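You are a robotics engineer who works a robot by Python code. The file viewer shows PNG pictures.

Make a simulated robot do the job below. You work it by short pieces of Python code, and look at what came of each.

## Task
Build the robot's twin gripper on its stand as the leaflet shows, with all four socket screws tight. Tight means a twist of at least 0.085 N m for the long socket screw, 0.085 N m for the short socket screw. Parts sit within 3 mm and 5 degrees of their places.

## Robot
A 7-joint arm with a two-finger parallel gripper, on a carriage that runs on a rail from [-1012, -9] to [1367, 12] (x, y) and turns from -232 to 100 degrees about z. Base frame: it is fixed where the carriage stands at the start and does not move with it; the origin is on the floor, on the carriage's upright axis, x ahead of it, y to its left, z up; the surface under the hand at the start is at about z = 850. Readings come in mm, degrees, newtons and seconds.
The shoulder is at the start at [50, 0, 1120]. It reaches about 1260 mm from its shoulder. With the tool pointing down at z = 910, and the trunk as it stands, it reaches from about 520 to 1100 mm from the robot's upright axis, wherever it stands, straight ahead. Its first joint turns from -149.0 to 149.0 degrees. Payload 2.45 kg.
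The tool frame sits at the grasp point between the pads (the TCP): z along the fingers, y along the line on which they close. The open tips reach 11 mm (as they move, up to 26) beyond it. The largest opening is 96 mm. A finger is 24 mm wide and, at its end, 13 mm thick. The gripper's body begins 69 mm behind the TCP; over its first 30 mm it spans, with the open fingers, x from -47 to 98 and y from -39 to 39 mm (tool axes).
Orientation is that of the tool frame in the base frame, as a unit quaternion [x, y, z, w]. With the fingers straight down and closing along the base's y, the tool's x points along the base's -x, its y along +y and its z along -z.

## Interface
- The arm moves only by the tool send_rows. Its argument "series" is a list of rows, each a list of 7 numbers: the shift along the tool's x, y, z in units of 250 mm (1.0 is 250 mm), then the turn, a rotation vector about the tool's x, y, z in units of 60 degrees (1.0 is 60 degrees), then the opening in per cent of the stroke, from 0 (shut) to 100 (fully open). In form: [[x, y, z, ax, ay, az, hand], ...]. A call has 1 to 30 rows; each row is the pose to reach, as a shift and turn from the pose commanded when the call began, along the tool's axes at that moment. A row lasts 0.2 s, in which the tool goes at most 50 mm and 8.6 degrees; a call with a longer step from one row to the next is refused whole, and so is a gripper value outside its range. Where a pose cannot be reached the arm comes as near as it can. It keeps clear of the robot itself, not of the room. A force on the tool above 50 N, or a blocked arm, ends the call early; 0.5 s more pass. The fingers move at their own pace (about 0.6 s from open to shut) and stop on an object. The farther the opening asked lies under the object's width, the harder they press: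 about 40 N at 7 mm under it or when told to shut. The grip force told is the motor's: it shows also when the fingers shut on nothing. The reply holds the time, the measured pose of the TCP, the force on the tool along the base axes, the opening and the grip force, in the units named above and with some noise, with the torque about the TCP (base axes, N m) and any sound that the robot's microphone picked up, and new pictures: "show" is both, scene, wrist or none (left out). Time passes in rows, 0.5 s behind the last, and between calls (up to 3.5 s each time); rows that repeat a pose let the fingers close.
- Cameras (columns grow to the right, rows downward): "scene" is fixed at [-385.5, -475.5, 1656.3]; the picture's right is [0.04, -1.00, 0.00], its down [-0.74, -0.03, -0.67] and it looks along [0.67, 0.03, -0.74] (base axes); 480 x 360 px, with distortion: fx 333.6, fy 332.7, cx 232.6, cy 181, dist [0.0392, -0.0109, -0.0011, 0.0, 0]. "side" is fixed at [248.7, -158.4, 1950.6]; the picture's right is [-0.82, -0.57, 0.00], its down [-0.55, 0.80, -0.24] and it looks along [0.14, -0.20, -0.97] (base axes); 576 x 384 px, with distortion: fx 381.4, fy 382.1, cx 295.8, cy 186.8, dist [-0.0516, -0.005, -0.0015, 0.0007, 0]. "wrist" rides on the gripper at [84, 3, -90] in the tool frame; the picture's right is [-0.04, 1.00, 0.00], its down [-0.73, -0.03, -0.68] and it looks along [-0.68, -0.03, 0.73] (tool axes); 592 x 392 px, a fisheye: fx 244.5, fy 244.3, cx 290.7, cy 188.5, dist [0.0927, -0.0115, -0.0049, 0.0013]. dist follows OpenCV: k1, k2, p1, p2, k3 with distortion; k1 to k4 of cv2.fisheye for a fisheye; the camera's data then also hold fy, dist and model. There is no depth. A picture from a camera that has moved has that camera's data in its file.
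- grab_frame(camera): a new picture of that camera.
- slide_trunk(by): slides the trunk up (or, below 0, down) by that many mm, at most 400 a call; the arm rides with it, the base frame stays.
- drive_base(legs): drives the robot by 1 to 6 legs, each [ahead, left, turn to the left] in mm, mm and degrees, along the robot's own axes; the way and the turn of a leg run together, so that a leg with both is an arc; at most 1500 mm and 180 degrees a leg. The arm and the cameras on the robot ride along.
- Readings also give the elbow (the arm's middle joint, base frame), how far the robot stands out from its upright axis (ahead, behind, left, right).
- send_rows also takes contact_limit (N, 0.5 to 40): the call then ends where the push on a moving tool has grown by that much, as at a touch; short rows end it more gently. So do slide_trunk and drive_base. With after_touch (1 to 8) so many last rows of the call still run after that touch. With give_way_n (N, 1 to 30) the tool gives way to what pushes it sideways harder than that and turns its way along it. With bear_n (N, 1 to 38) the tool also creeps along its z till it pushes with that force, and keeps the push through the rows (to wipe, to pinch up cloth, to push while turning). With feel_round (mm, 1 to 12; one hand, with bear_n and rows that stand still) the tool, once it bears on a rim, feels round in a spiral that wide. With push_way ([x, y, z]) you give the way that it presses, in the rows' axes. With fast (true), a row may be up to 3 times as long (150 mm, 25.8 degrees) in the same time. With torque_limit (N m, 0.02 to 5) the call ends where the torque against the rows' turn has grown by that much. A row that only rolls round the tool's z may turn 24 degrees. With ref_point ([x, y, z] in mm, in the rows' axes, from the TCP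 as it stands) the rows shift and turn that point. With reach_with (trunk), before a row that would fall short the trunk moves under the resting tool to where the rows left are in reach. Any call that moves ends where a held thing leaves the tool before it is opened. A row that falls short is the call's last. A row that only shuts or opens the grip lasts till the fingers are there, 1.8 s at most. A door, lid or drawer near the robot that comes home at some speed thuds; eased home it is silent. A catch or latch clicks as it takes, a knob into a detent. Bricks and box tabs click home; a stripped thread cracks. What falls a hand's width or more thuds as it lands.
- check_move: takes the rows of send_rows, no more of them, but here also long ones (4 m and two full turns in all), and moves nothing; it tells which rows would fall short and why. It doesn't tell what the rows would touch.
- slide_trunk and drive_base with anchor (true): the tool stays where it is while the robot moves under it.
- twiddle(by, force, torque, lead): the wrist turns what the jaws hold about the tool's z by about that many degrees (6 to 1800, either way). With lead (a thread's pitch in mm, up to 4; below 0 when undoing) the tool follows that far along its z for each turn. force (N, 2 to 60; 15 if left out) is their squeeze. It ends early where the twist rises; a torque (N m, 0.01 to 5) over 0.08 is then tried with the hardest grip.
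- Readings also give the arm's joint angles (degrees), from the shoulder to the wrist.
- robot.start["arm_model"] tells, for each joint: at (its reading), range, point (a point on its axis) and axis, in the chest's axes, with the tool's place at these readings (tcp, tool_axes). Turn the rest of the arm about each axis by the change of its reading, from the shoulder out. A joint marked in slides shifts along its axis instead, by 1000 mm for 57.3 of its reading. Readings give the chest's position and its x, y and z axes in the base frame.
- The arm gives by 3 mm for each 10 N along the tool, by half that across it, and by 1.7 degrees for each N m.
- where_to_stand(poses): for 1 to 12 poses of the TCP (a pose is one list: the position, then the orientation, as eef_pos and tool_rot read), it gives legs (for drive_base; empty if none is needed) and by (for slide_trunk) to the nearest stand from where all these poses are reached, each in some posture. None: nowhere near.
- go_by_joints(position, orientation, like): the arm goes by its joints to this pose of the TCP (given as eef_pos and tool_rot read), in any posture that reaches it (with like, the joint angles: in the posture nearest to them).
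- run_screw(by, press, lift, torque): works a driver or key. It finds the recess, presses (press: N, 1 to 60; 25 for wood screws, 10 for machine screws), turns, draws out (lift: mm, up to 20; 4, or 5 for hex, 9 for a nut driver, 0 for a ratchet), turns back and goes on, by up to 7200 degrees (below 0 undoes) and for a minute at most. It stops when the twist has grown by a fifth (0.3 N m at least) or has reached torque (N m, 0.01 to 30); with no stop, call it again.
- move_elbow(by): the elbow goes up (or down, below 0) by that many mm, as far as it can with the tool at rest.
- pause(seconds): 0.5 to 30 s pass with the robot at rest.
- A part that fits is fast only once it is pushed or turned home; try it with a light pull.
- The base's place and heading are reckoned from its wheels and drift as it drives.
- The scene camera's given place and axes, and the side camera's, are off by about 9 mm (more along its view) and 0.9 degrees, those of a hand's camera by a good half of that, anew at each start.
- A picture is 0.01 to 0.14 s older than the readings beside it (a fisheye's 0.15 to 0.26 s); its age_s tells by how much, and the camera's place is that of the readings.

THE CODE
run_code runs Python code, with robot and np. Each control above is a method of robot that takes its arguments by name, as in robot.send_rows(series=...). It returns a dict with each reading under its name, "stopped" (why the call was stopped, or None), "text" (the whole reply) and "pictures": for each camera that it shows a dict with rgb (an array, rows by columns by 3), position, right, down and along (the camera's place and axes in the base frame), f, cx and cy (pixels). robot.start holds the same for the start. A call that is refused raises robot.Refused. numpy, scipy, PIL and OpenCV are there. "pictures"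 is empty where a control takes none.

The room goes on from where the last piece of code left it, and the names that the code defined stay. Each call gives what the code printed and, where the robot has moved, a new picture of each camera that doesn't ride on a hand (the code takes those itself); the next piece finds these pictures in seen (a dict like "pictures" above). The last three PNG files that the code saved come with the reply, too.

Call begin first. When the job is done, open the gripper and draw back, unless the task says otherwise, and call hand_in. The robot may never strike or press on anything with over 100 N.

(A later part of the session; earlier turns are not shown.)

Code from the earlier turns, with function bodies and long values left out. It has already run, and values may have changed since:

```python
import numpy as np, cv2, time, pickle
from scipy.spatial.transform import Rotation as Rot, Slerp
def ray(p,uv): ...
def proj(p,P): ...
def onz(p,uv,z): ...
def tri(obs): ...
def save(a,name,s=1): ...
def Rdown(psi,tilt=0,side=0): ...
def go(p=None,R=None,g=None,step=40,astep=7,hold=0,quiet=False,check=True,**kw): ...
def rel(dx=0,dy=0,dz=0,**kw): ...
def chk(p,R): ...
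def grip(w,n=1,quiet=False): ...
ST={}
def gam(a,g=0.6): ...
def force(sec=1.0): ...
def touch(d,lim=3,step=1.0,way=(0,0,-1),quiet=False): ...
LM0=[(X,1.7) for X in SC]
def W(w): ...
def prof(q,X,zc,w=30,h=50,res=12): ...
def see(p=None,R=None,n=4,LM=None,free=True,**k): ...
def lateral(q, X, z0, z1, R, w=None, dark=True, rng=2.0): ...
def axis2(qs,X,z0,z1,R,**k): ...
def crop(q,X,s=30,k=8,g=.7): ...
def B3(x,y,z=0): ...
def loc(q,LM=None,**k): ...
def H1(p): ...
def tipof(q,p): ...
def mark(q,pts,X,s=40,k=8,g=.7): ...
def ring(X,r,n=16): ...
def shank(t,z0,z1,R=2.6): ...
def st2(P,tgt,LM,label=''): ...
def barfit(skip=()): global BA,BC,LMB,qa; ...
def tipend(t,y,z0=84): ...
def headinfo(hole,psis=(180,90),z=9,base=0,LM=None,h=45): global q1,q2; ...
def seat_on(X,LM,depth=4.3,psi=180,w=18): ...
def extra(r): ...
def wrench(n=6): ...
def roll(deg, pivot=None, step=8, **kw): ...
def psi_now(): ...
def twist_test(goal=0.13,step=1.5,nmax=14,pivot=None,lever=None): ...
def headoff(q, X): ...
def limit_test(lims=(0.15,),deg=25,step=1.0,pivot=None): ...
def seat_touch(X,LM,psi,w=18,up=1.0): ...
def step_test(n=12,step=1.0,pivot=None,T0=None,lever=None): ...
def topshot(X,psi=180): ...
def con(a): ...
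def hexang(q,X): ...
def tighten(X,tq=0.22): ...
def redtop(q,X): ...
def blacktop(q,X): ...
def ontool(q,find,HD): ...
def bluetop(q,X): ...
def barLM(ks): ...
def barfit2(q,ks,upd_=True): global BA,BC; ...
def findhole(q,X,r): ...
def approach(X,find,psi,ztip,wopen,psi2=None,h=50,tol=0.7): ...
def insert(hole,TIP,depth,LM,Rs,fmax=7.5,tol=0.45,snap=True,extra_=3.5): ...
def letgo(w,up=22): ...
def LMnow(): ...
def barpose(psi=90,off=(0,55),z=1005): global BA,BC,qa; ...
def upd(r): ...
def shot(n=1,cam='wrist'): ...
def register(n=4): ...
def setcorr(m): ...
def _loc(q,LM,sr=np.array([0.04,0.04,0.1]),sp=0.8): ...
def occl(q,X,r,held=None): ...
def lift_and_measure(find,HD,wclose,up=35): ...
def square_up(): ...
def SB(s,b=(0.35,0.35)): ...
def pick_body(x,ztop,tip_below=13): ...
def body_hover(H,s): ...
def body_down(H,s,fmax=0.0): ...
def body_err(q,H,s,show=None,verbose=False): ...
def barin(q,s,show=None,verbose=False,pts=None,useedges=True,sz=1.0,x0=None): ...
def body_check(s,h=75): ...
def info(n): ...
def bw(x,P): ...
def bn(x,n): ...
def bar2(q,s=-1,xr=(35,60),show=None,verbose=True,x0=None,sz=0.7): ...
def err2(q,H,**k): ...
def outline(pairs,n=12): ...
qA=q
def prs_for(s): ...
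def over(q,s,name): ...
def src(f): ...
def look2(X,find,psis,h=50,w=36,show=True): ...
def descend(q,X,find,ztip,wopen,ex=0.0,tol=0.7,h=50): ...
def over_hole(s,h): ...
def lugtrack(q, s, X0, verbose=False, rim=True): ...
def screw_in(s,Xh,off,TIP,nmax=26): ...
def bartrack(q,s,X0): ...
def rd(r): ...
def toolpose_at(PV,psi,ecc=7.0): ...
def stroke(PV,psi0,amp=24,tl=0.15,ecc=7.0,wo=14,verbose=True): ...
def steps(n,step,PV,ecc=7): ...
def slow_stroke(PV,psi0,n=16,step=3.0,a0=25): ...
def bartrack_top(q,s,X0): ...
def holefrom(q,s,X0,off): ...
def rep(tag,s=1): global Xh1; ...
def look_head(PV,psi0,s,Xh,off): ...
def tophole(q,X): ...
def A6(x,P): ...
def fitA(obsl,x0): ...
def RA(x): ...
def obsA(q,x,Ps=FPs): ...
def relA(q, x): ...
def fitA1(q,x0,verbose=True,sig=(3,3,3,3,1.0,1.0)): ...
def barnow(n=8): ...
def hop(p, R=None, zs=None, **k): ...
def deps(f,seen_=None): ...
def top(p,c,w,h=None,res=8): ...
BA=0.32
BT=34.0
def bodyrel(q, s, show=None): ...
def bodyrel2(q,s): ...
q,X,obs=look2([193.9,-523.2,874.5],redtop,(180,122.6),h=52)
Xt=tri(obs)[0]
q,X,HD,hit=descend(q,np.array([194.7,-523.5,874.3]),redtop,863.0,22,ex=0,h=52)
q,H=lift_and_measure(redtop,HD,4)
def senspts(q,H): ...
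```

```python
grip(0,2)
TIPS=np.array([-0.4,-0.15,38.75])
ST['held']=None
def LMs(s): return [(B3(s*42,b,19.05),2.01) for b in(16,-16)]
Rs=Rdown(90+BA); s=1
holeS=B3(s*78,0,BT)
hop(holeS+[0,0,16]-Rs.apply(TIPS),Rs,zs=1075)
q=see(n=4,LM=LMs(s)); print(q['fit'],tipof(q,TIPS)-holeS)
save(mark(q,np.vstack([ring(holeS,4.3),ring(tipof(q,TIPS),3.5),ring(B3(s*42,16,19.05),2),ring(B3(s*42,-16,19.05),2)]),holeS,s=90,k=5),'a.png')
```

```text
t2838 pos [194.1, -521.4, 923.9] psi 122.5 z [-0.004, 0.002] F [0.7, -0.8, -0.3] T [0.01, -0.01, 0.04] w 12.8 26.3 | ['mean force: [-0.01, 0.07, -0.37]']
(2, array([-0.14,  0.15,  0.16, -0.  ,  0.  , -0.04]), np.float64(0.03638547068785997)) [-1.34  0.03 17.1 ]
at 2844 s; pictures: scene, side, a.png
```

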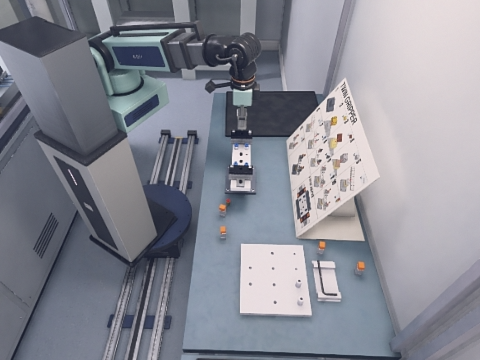

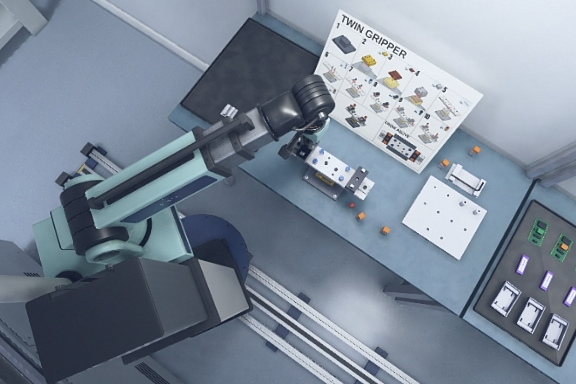

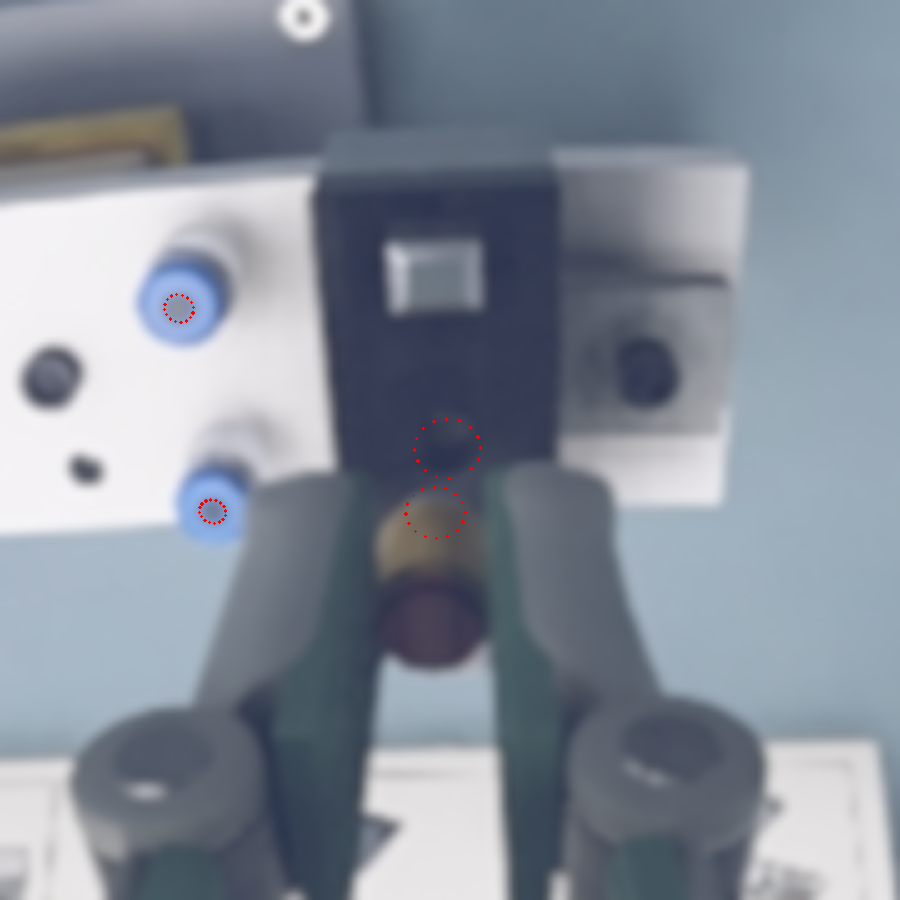

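```python
res=insert(holeS,TIPS,7.0,LMs(s),Rs,fmax=5.0,tol=0.45,extra_=2.5); print(res)
q=shot(3); save(crop(q,holeS,60,7),'a.png')
```

```text
start [ 0.43 -0.69  0.93] n 2
cmd 0.0 at [-0.57 -0.59 -0.33] F [0.51 1.39 1.38] n 2
cmd -0.9 at [-0.62  0.43 -1.43] F [-0.02 -0.06 -0.01] n 2
cmd -1.8 at [ 0.07  0.45 -1.41] F [-0.78 -0.09 -0.42] n 2
cmd -2.7 at [-0.83  0.2  -2.94] F [ 0.69 -0.24 -0.33] n 2
cmd -3.6 at [-0.74  0.79 -4.25] F [ 0.49 -0.63 -0.4 ] n 2
cmd -4.5 at [-0.64  0.85 -5.2 ] F [-0.19 -0.01 -0.28] n 2
cmd -5.4 at [-0.62  0.74 -6.37] F [ 0.09 -0.11 -0.39] n 2
cmd -6.3 at [-0.62  0.77 -6.36] F [ 0.05 -0.07  0.  ] n 2
  >> heard: snap
cmd -7.2 at [-0.27  0.42 -6.68] F [-0.29  0.12  0.12] n 2
heard
at 2870 s; pictures: scene, side, a.png
```

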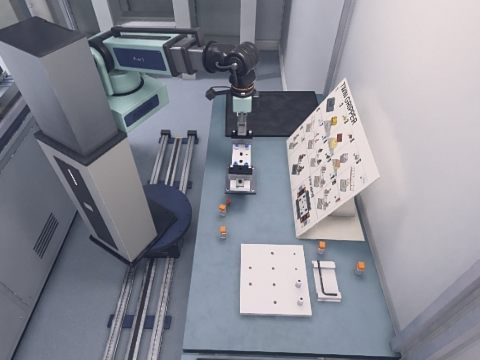

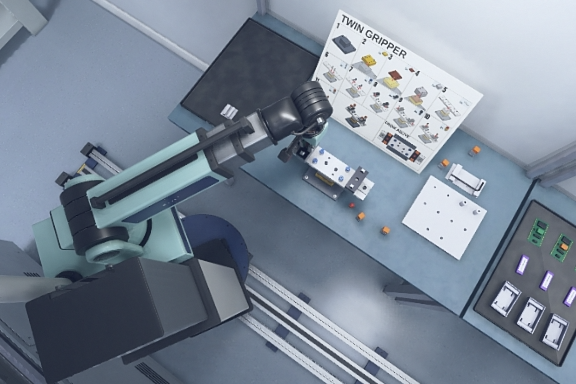

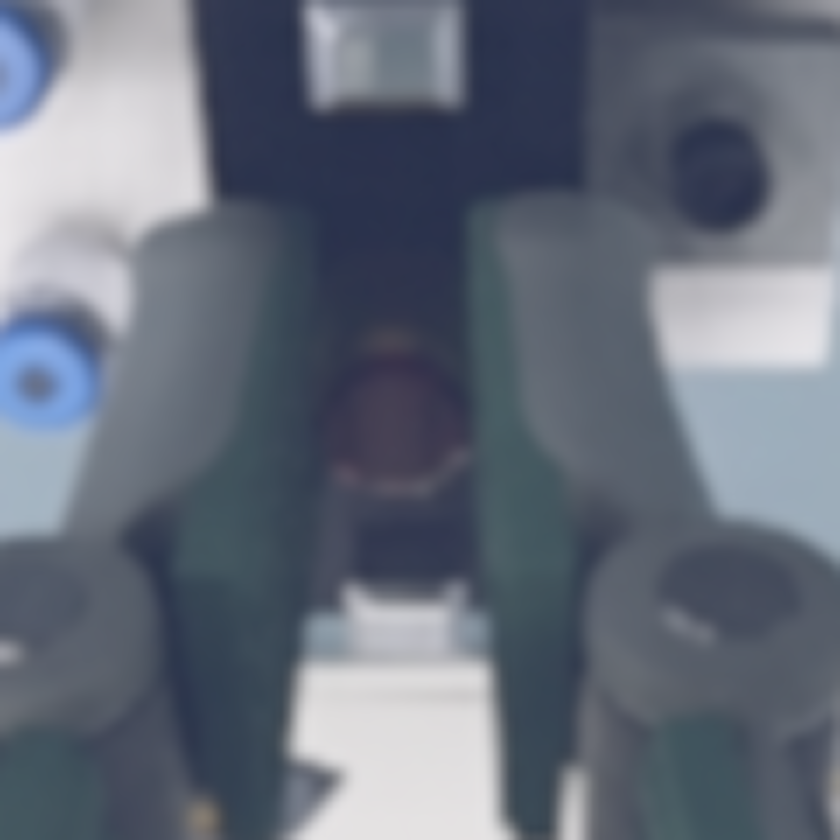

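```python
def pull_test(n=3):
    z0=ST['p'][2]; out=[]
    for i in range(n):
        rel(dz=0.8,quiet=True,hold=1); F=force(0.6); out.append(round(F[2],1))
        if F[2]<-1.8: break
    go([ST['p'][0],ST['p'][1],z0],quiet=True,hold=1); print('pull',out,'back',force(0.6))
pull_test()
letgo(24,up=30)
q=see(n=4,LM=LMs(1)); Y,uv=redtop(q,holeS+[0,0,18]); print(Y-holeS)
save(mark(q,ring(holeS+[0,0,18],5.5),holeS,s=60,k=7),'a.png')
```

```text
pull [np.float64(-0.2), np.float64(0.1), np.float64(-2.7)] back [ 0.51 -0.06  2.52]
[-0.36  0.27 18.  ]
at 2880 s; pictures: scene, side, a.png
```

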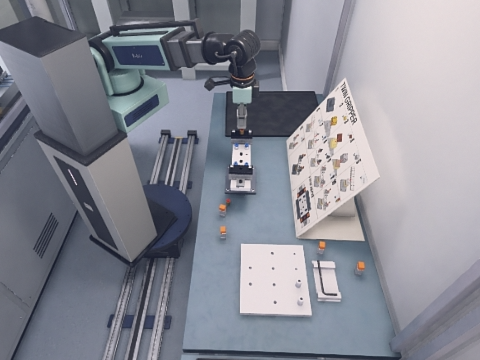

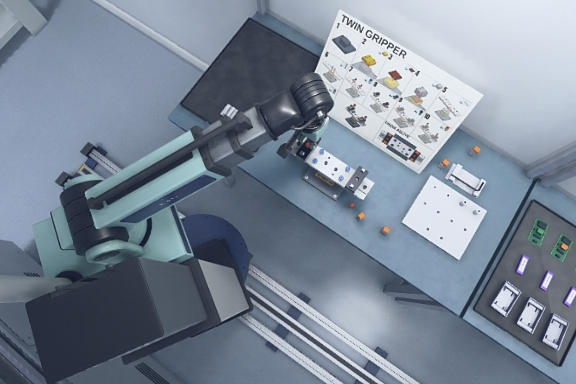

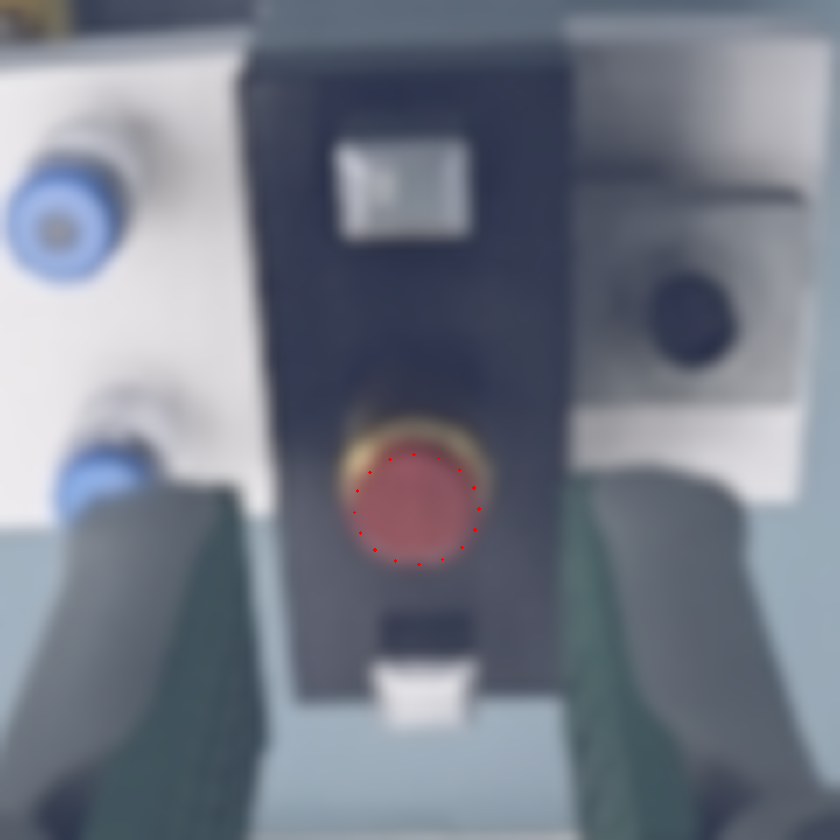

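```python
grip(36,1,quiet=True)
hop([248,-372,930],Rdown(90),zs=1075)
q1=see(n=4); X=np.array([248,-436,875.0]); Y,uv1=redtop(q1,X); print(Y)
R40=Rdown(90,tilt=40); print(R40.as_matrix().round(2))
zt=R40.apply([0,0,1])
pre=Y-zt*60
print(pre,chk(pre,R40), chk(Y-zt*10,R40))
save(mark(q1,ring(Y,5.5),Y,s=90,k=5),'a.png')
```

```text
[ 246.38 -435.43  875.  ]
[[ 0.    1.    0.  ]
 [ 0.77  0.   -0.64]
 [-0.64  0.   -0.77]]
[ 246.38 -396.86  920.96] every row is in reach every row is in reach
at 2886 s; pictures: scene, side, a.png
```

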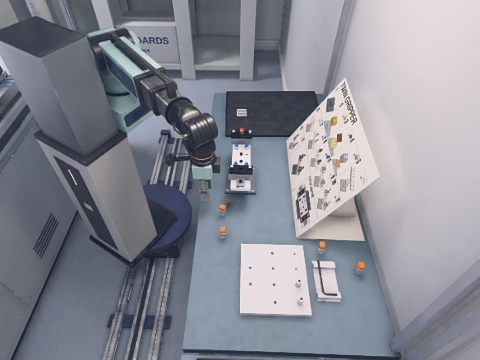

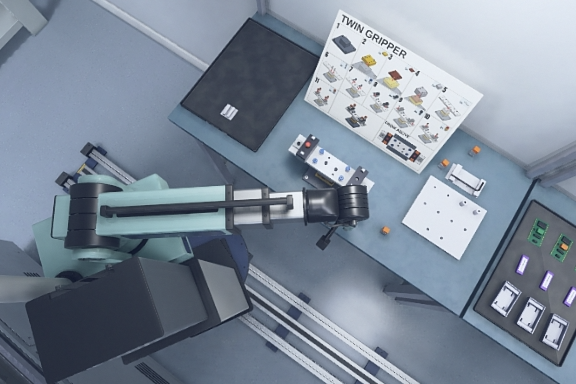

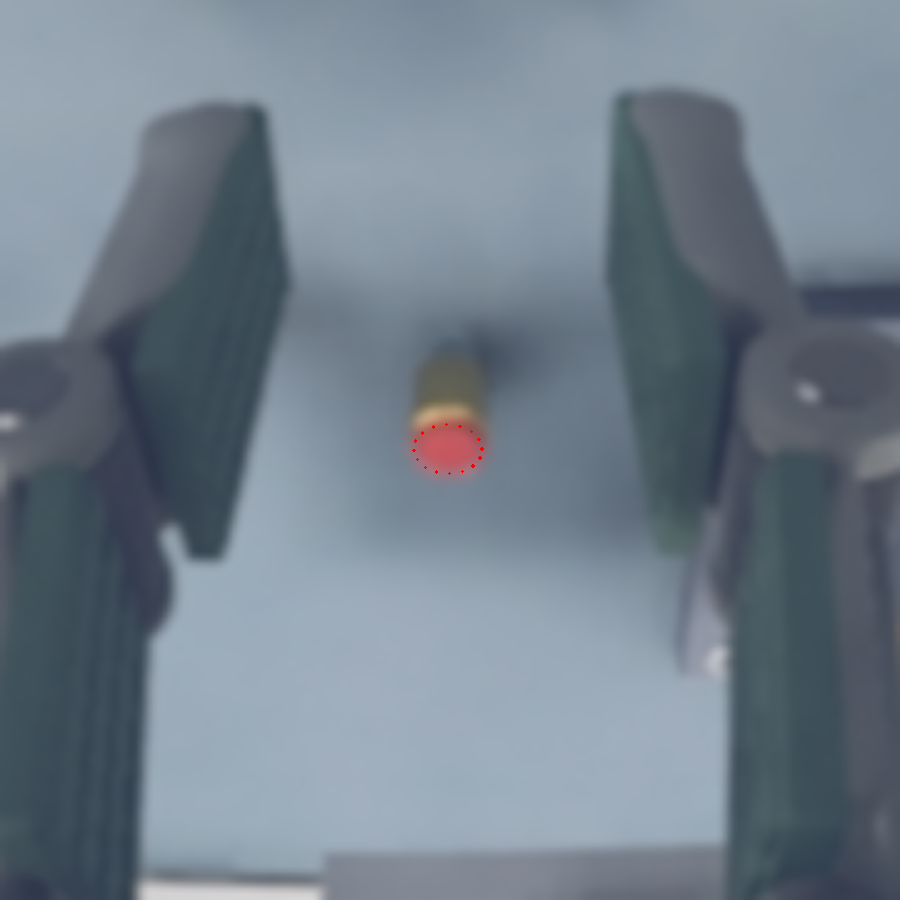

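```python
save(gam(q1['rgb']),'a.png',2)
def intool(q,uv,xp):
    C=q['Rt'].T@(q['position']-q['tp']); d=q['Rt'].T@np.ravel(ray(q,np.array(uv,float)))
    t=(xp-C[0])/d[0]; return C+t*d
c0=proj(q1,Y)[0]
for name,px in dict(tipouter=(145,130),tipinner=(265,105),mid=(110,245),kn_top=(65,335),kn_c=(25,380),kn_in=(118,385),rt_outer=(740,115),rmid=(770,230),rk=(805,315),rkc=(845,368)).items():
    uv=c0+(np.array(px)-450)/5
    print(name,intool(q1,uv,12).round(1))
print('knuckle 80',[intool(qA,u,12).round(1) for u in ((146,200),(130,205),(429,194),(447,197))])
```

```text
tipouter [ 12.  -30.7  21.1]
tipinner [ 12.  -18.6  25.3]
mid [ 12.  -29.3  -0.2]
kn_top [ 12.  -30.2 -13.1]
kn_c [ 12.  -32.1 -18.8]
kn_in [ 12.  -24.1 -19.7]
rt_outer [12.  30.5 20.6]
rmid [12.  29.5 -0.6]
rk [ 12.   30.1 -12.9]
rkc [ 12.   31.9 -19.5]
knuckle 80 [array([ 12. , -53.8, -29.2]), array([ 12. , -60.2, -31.9]), array([ 12. ,  53.9, -28.9]), array([ 12. ,  60.9, -30.8])]
at 2886 s; pictures: a.png
```

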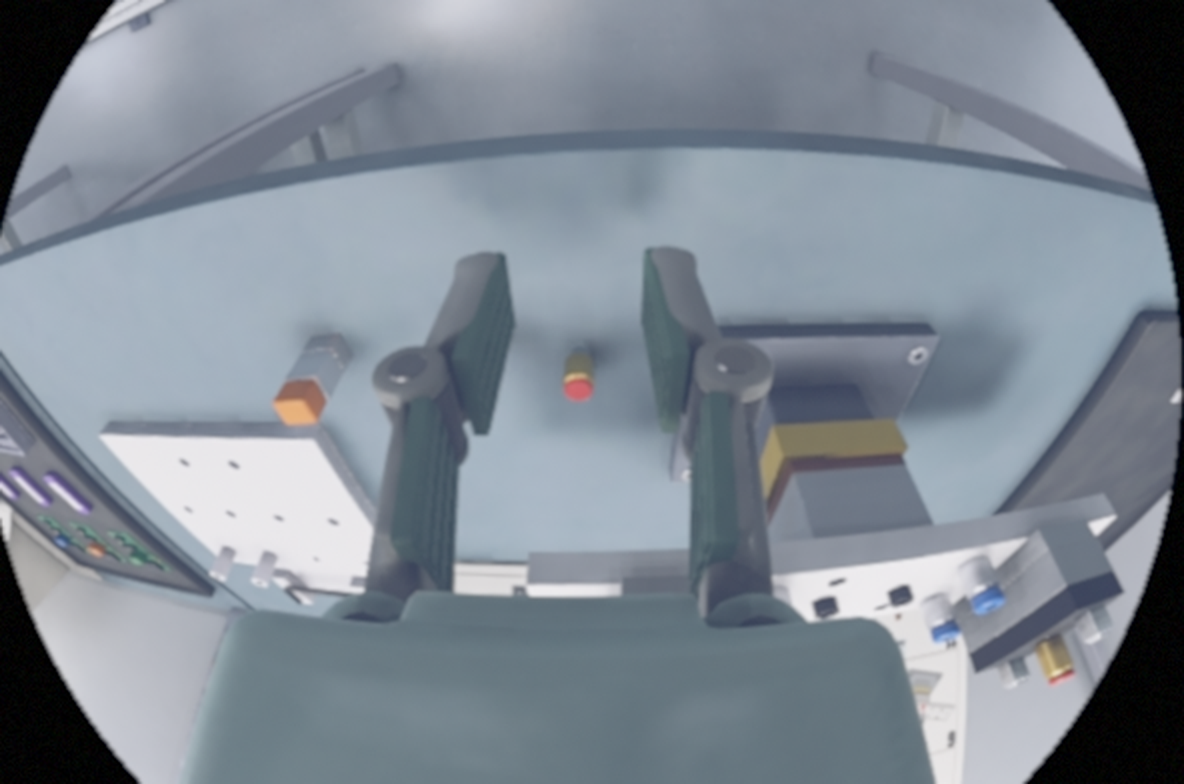

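```python
print('table edge',onz(q1,np.array([290,72.]),850.4))
RT=Rdown(70,tilt=43); zt=RT.apply([0,0,1])
S2=np.array([246.4,-435.4,873.5])
pg=S2-zt*15
print(chk(pg-zt*45,RT),chk(pg,RT))
go([262,-365,945],quiet=True)
go(pg-zt*70,RT,g=W(30),quiet=True)
q=see(pg-zt*45,RT,n=4)
Y2,uv2=redtop(q,np.array([246.4,-435.4,875.0])); print(Y2, tri([(q1,uv1),(q,uv2)]))
save(gam(q['rgb']),'a.png',2)
```

```text
table edge [ 251.24 -345.32  850.4 ]
would fall short: row 1 (row 1: joint 3, 4 at its end (1 is at the shoulder); short by 3.0 mm and 6.0 degrees; the last pose is in reach with the trunk moved by -200.0 mm; with reach_with the robot looks for a place from which the rows are in reach) every row is in reach
t2889 pos [262.7, -379.4, 938.6] psi 73.9 z [-0.154, -0.539] F [-0.1, 0.8, 0.0] T [0.02, 0.01, 0.02] w 29.8 0.1 | ['out of reach, approached as far as the arm can: row 9 (row 9: joint 3, 4 at its end (1 is at the shoulder); short by 2.0 mm and 5.0 degrees)']
t2890 pos [260.6, -384.2, 934.5] psi 73.1 z [-0.167, -0.558] F [0.8, 0.0, 0.2] T [-0.05, -0.03, 0.0] w 29.8 0.0 | ['out of reach, approached as far as the arm can: row 2 (row 2: joint 3, 4 at its end (1 is at the shoulder); short by 9.0 mm and 3.0 degrees)']
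[ 245.99 -437.25  875.  ] (array([ 246.7 , -434.23,  876.53]), [[0.3, 0.2], [-0.4, -0.2]])
at 2890 s; pictures: scene, side, a.png
```

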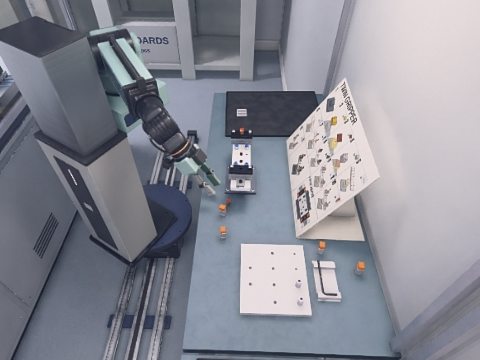

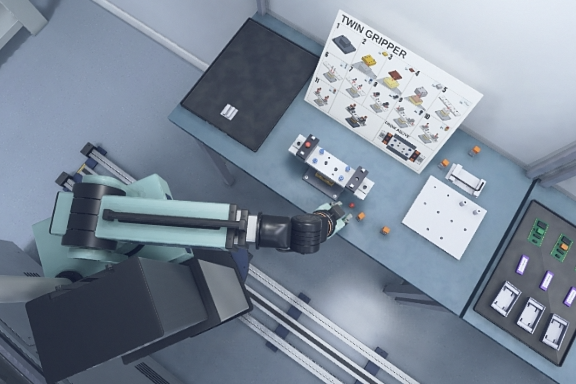

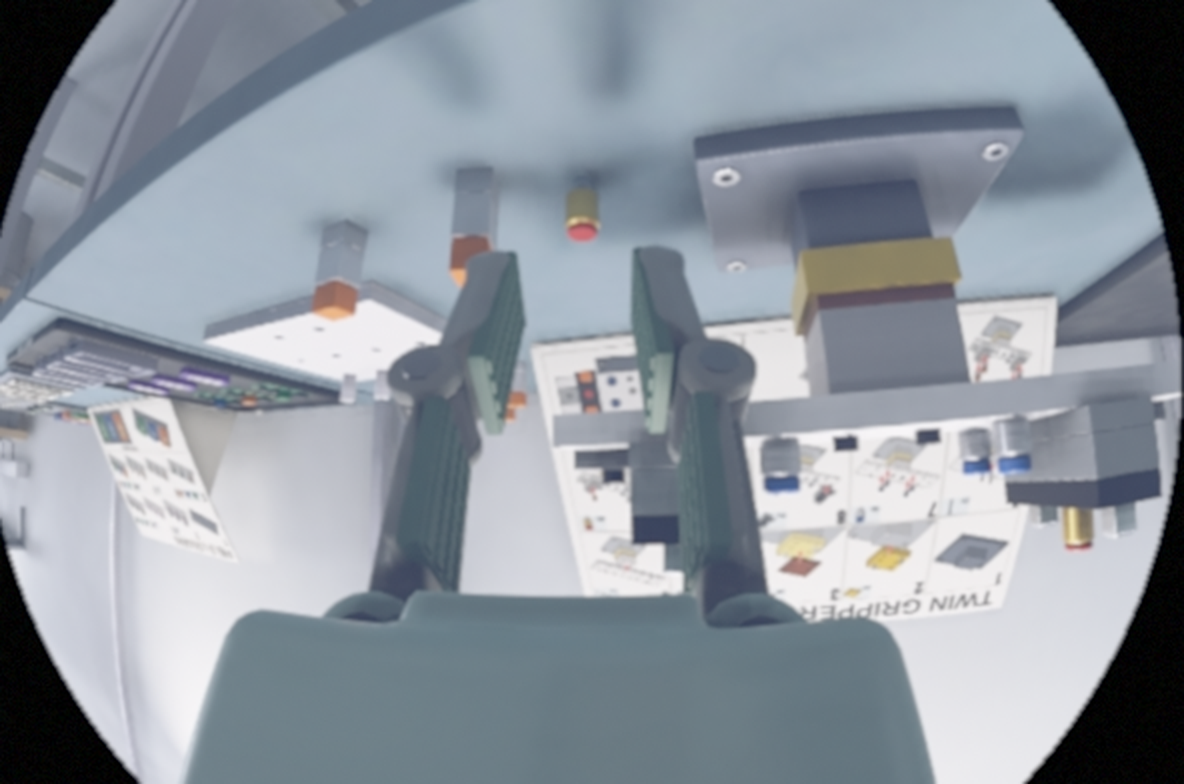

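```python
RT=Rdown(78,tilt=40); zt=RT.apply([0,0,1])
S2=np.array([246.5,-435.3,878.0]); pg=S2-zt*15
print(chk(pg-zt*40,RT),chk(pg,RT))
q=see(pg-zt*40,RT,n=4,g=W(22))
Y2,uv2=redtop(q,np.array([246.4,-435.4,875.0])); print(Y2, tri([(q1,uv1),(q,uv2)]))
def box(c,ang,hx,hy,z0,z1):
    Rz=Rot.from_euler('z',ang,degrees=True)
    return np.array([np.r_[c[:2],0]+Rz.apply([sx*hx,sy*hy,0])+[0,0,z] for sx in(1,-1) for sy in(1,-1) for z in np.linspace(z0,z1,4)])
P=np.vstack([ring(np.array([246.5,-435.3,875.3]),5.5),ring(np.array([246.5,-435.3,857.4]),6.4),ring(np.array([246.5,-435.3,850.4]),3.5),box([208,-424],-22,7,9,850.4,895)])
save(mark(q,P,S2,s=90,k=6),'a.png')
```

```text
every row is in reach every row is in reach
[ 246.85 -435.94  875.  ] (array([ 246.65, -435.58,  875.04]), [[0.3, 0.2], [-0.4, -0.1]])
at 2892 s; pictures: scene, side, a.png
```

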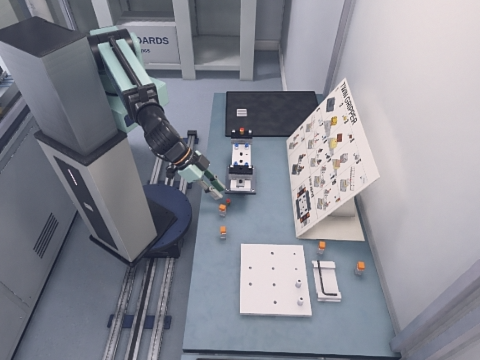

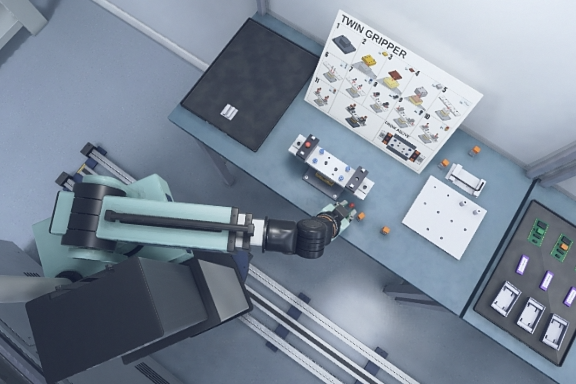

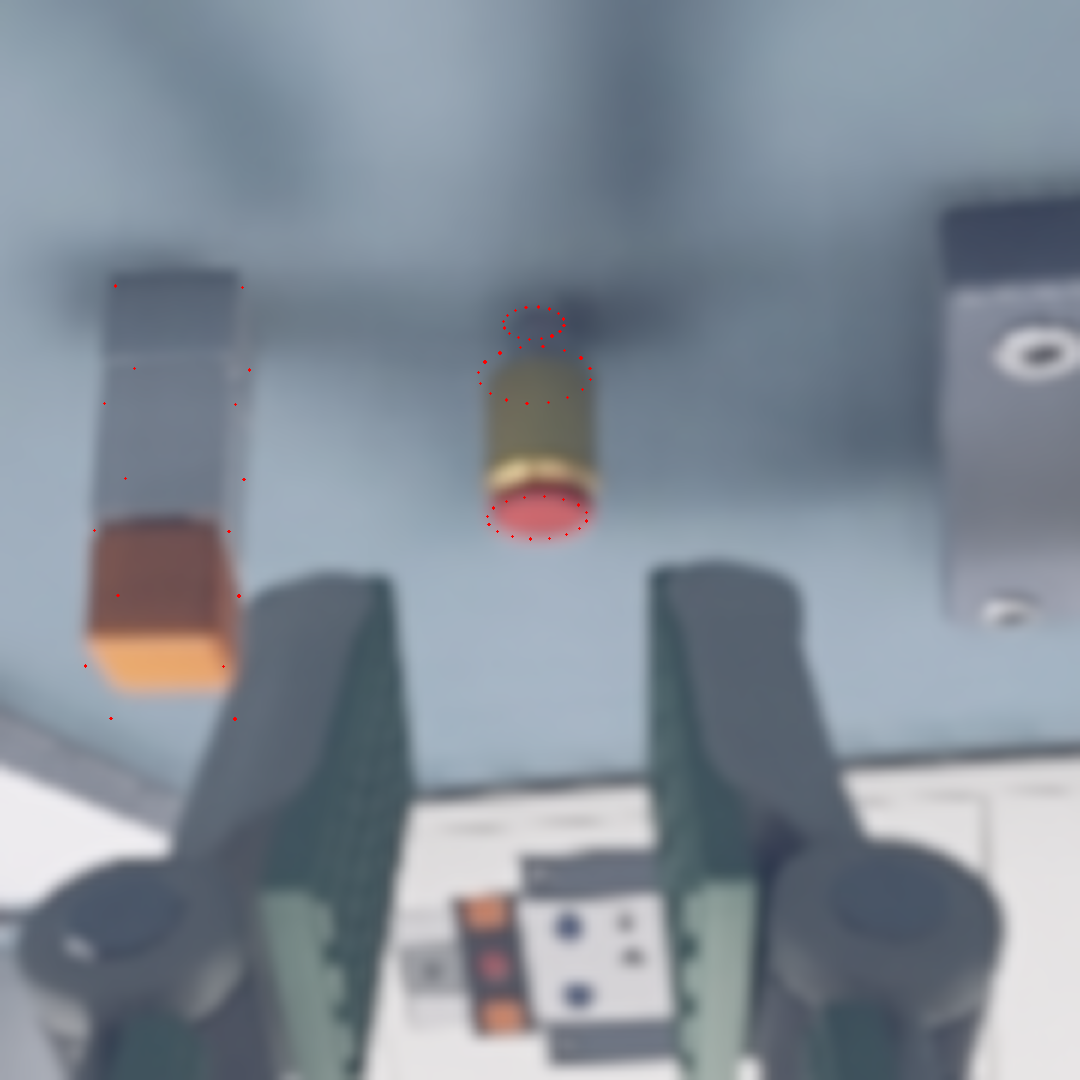

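```python
S2=np.array([246.6,-435.5,878.0]); ST2=np.array([246.6,-435.5,875.2])
def lat(q):
    # lateral offset of the sensor from the pads' mid plane
    n_,o_,wd_=lateral(q,ST2,862,869,6.2,w=(0.5,0.5,-1),dark=False)
    Xs=ST2+np.r_[n_*o_,0]
    return Xs,(q['Rt'].T@(Xs-q['tp'])),wd_
go(g=W(20),hold=2,quiet=True)
q=see(n=3); print(lat(q),ST['r']['grip_width'])
e=S2-tipof(q,[0,0,55]); e[:2]+= (lat(q)[0]-ST2)[:2]; go(ST['p']+e,hold=1,quiet=True)
hit=touch(22,2.0,1.5,way=tuple(zt),quiet=True)
q=see(n=3); print(hit,lat(q))
save(gam(q['rgb']),'a.png',2)
```

```text
(array([ 246.92, -435.58,  875.2 ]), array([ 1.29,  1.07, 59.17]), np.float64(12.100000000000003)) 20.0
False (array([ 246.91, -435.58,  875.2 ]), array([ 2.9 , -0.89, 34.62]), np.float64(12.200000000000001))
at 2898 s; pictures: scene, side, a.png
```

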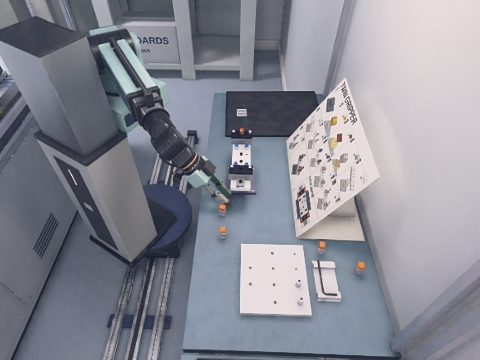

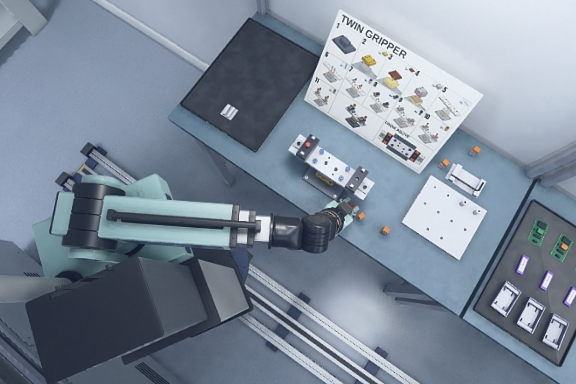

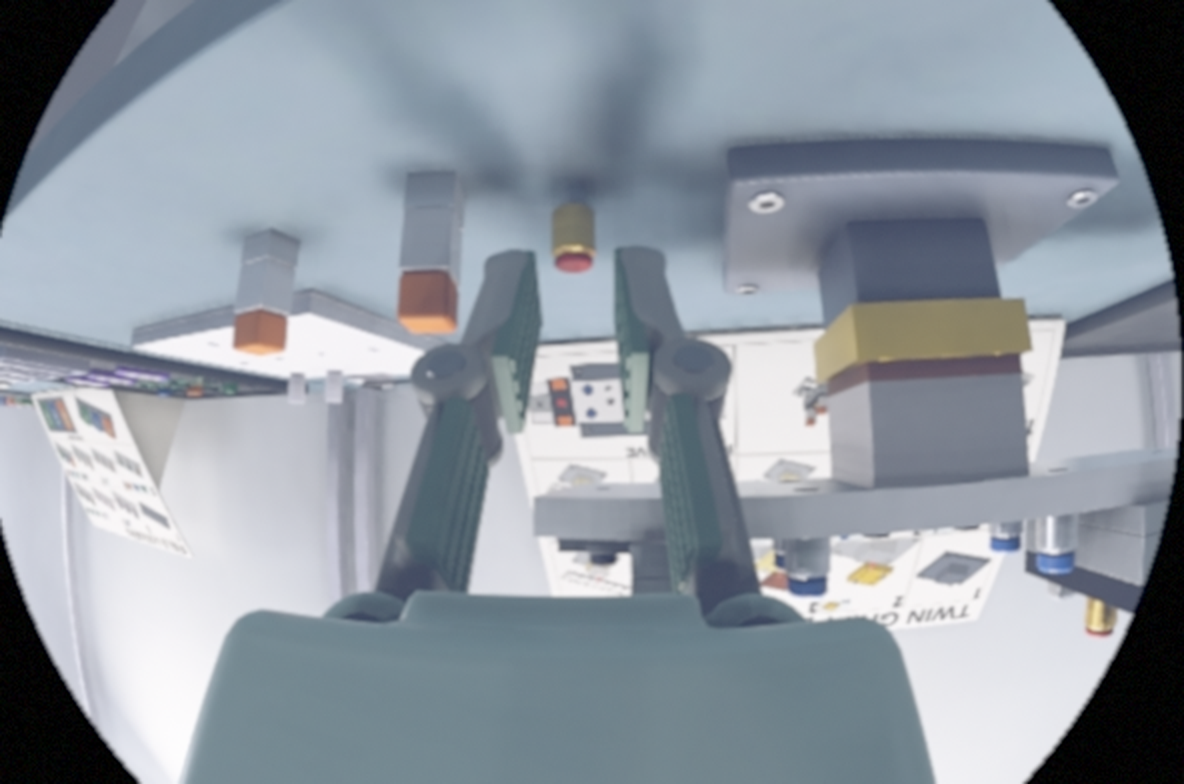

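```python
ST2=np.array([246.9,-435.58,875.2])
go(ST['p']+q['Rt']@np.array([1.1,-0.9,0]),hold=1,quiet=True)
q=see(n=3); t=lat(q)[1]; print(t)
hit=touch(t[2]-17.1,2.0,1.5,way=tuple(zt),quiet=True)
for i in range(4):
    q=see(n=3,LM=LM0); t=lat(q)[1]; print(hit,t,q['fit'][0],force(0.5))
    if abs(t[1])<0.6: break
    go(ST['p']+q['Rt']@np.array([0,t[1]*0.8,0]),hold=1,quiet=True)
P=np.vstack([ring(ST2,5.5),ring(np.r_[ST2[:2],857.4],6.2),ring(np.r_[ST2[:2],850.4],3.5)])
save(mark(q,P,ST2,s=100,k=5),'a.png')
```

```text
[ 1.51  0.02 34.48]
False [ 0.75  1.18 16.77] 0 [-0.24 -0.03 -0.34]
False [ 1.04 -0.2  15.54] 2 [ 0.31  0.02 -0.22]
at 2905 s; pictures: scene, side, a.png
```

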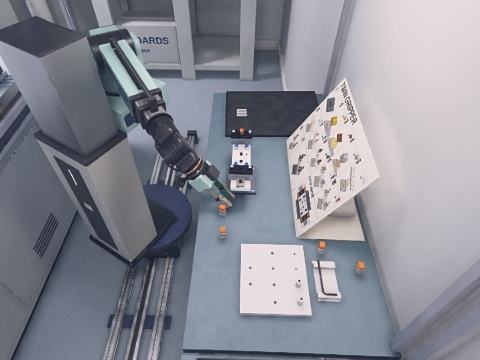

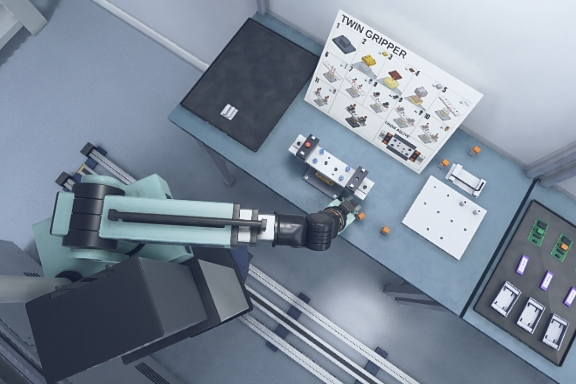

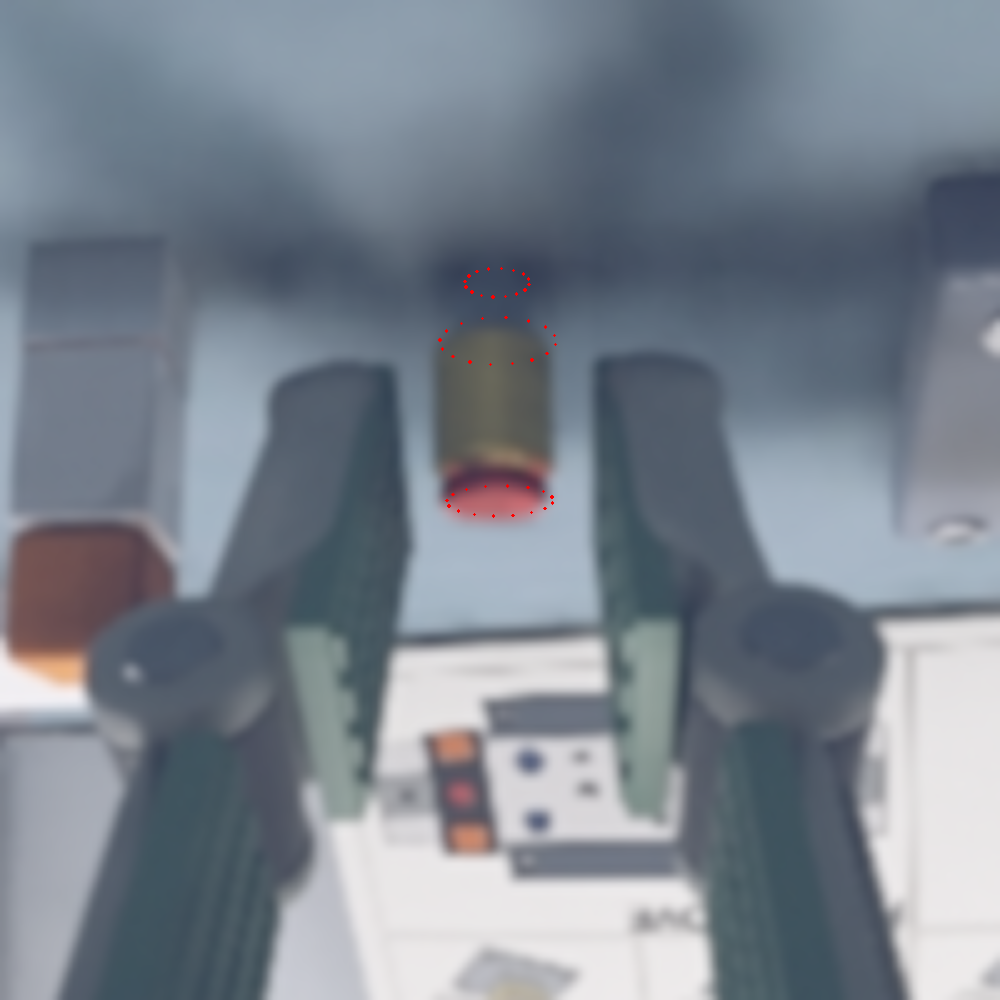

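```python
qa=see(n=4,LM=LM0); qb=see(n=4)
tips=[qq['Rt'].T@(np.r_[ST2[:2],850.4]-qq['tp']) for qq in (q,qa,qb)]; print(tips,qa['fit'])
Rgrip=qa['Rt'].copy()
grip(15,2,quiet=True); grip(0,3)
rel(dz=8,step=2,quiet=True,hold=1)
q=see(n=4)
TIP2=np.mean(tips,0); 
up=Rgrip.T@np.array([0,0,1.])
P=np.vstack([ring(tipof(q,TIP2+up*24.8),5.5),ring(tipof(q,TIP2+up*7.5),6.2),ring(tipof(q,TIP2),3.5)])
save(mark(q,P,tipof(q,TIP2+up*12),s=50,k=9),'a.png'); print(TIP2,up)
```

```text
[array([16.89,  0.32, 34.62]), array([16.7 ,  0.36, 34.77]), array([16.72, -0.24, 34.91])] (3, array([-0.63,  0.01, -0.11,  0.06, -0.05, -0.17]), np.float64(0.16099801196195843))
t2907 pos [248.9, -427.3, 887.0] psi 77.8 z [-0.137, -0.627] F [0.1, 1.1, -0.6] T [0.05, 0.02, -0.01] w 12.8 39.7 | ['mean force: [0.11, -0.25, -0.07]']
[16.77  0.15 34.77] [-0.64 -0.   -0.77]
at 2909 s; pictures: scene, side, a.png
```

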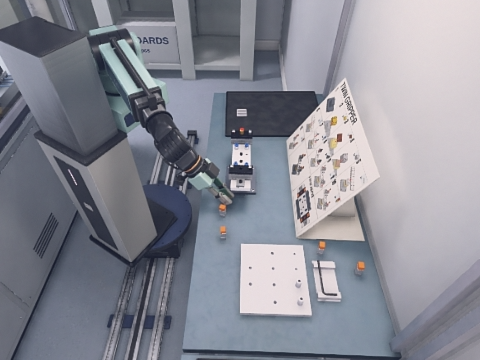

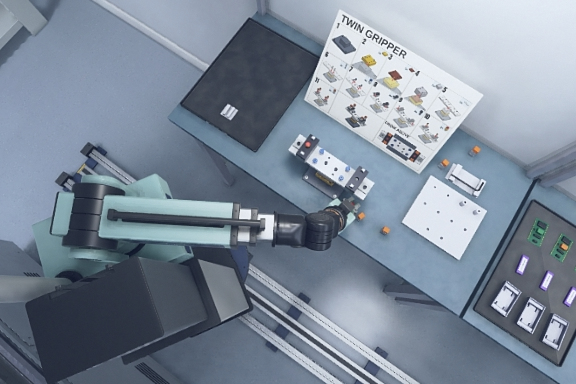

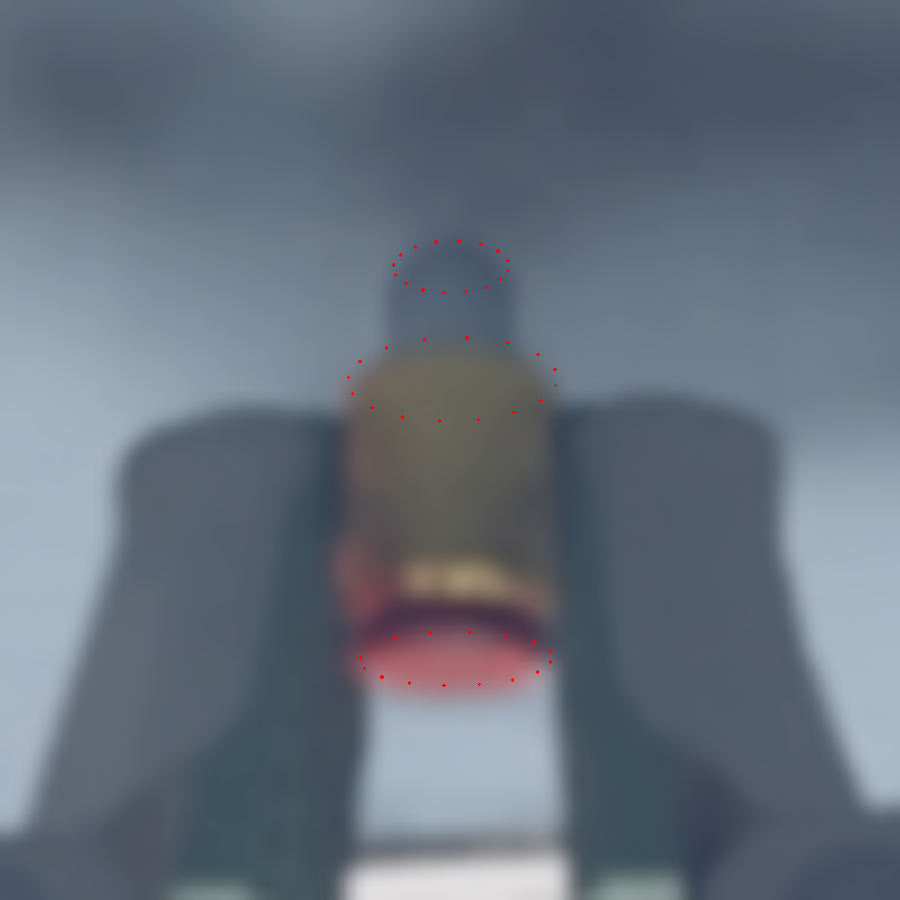

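```python
TIP2[1]=0.0
go(ST['p']-zt*33,step=6,quiet=True)
RI=Rot.from_euler('z',90+BA-78,degrees=True)*ST['R']
go([255,-385,945],Rot.from_euler('z',17,degrees=True)*ST['R'],step=10,astep=4,quiet=True)
go([255,-385,1080],quiet=True)
s=-1; holeS=B3(s*78,0,BT)
pI=holeS+[0,0,14]-RI.apply(TIP2)
print(chk(pI,RI))
go([pI[0],pI[1],1080],RI,quiet=True); go(pI,step=10,quiet=True,hold=1)
LMi=LMs(-1)+LMs(1)+[LM0[0],LM0[1]]
q=see(n=4,LM=LMi); print(q['fit'],tipof(q,TIP2)-holeS)
save(gam(q['rgb']),'b.png',2)
save(mark(q,np.vstack([ring(holeS,4.3),ring(tipof(q,TIP2),3.5),ring(B3(s*42,16,19.05),2),ring(B3(s*42,-16,19.05),2),ring(B3(s*107,0,14),5),outline([((-92,34,34),(-64,34,34)),((-92,34,0),(-64,34,0))],7)]),holeS,s=90,k=5),'a.png')
```

```text
every row is in reach
(4, array([-0.06, -0.79, -1.07,  0.  ,  0.04,  0.1 ]), np.float64(0.04331335396544282)) [ 0.2  -0.11 13.37]
at 2919 s; pictures: scene, side, b.png, a.png
```

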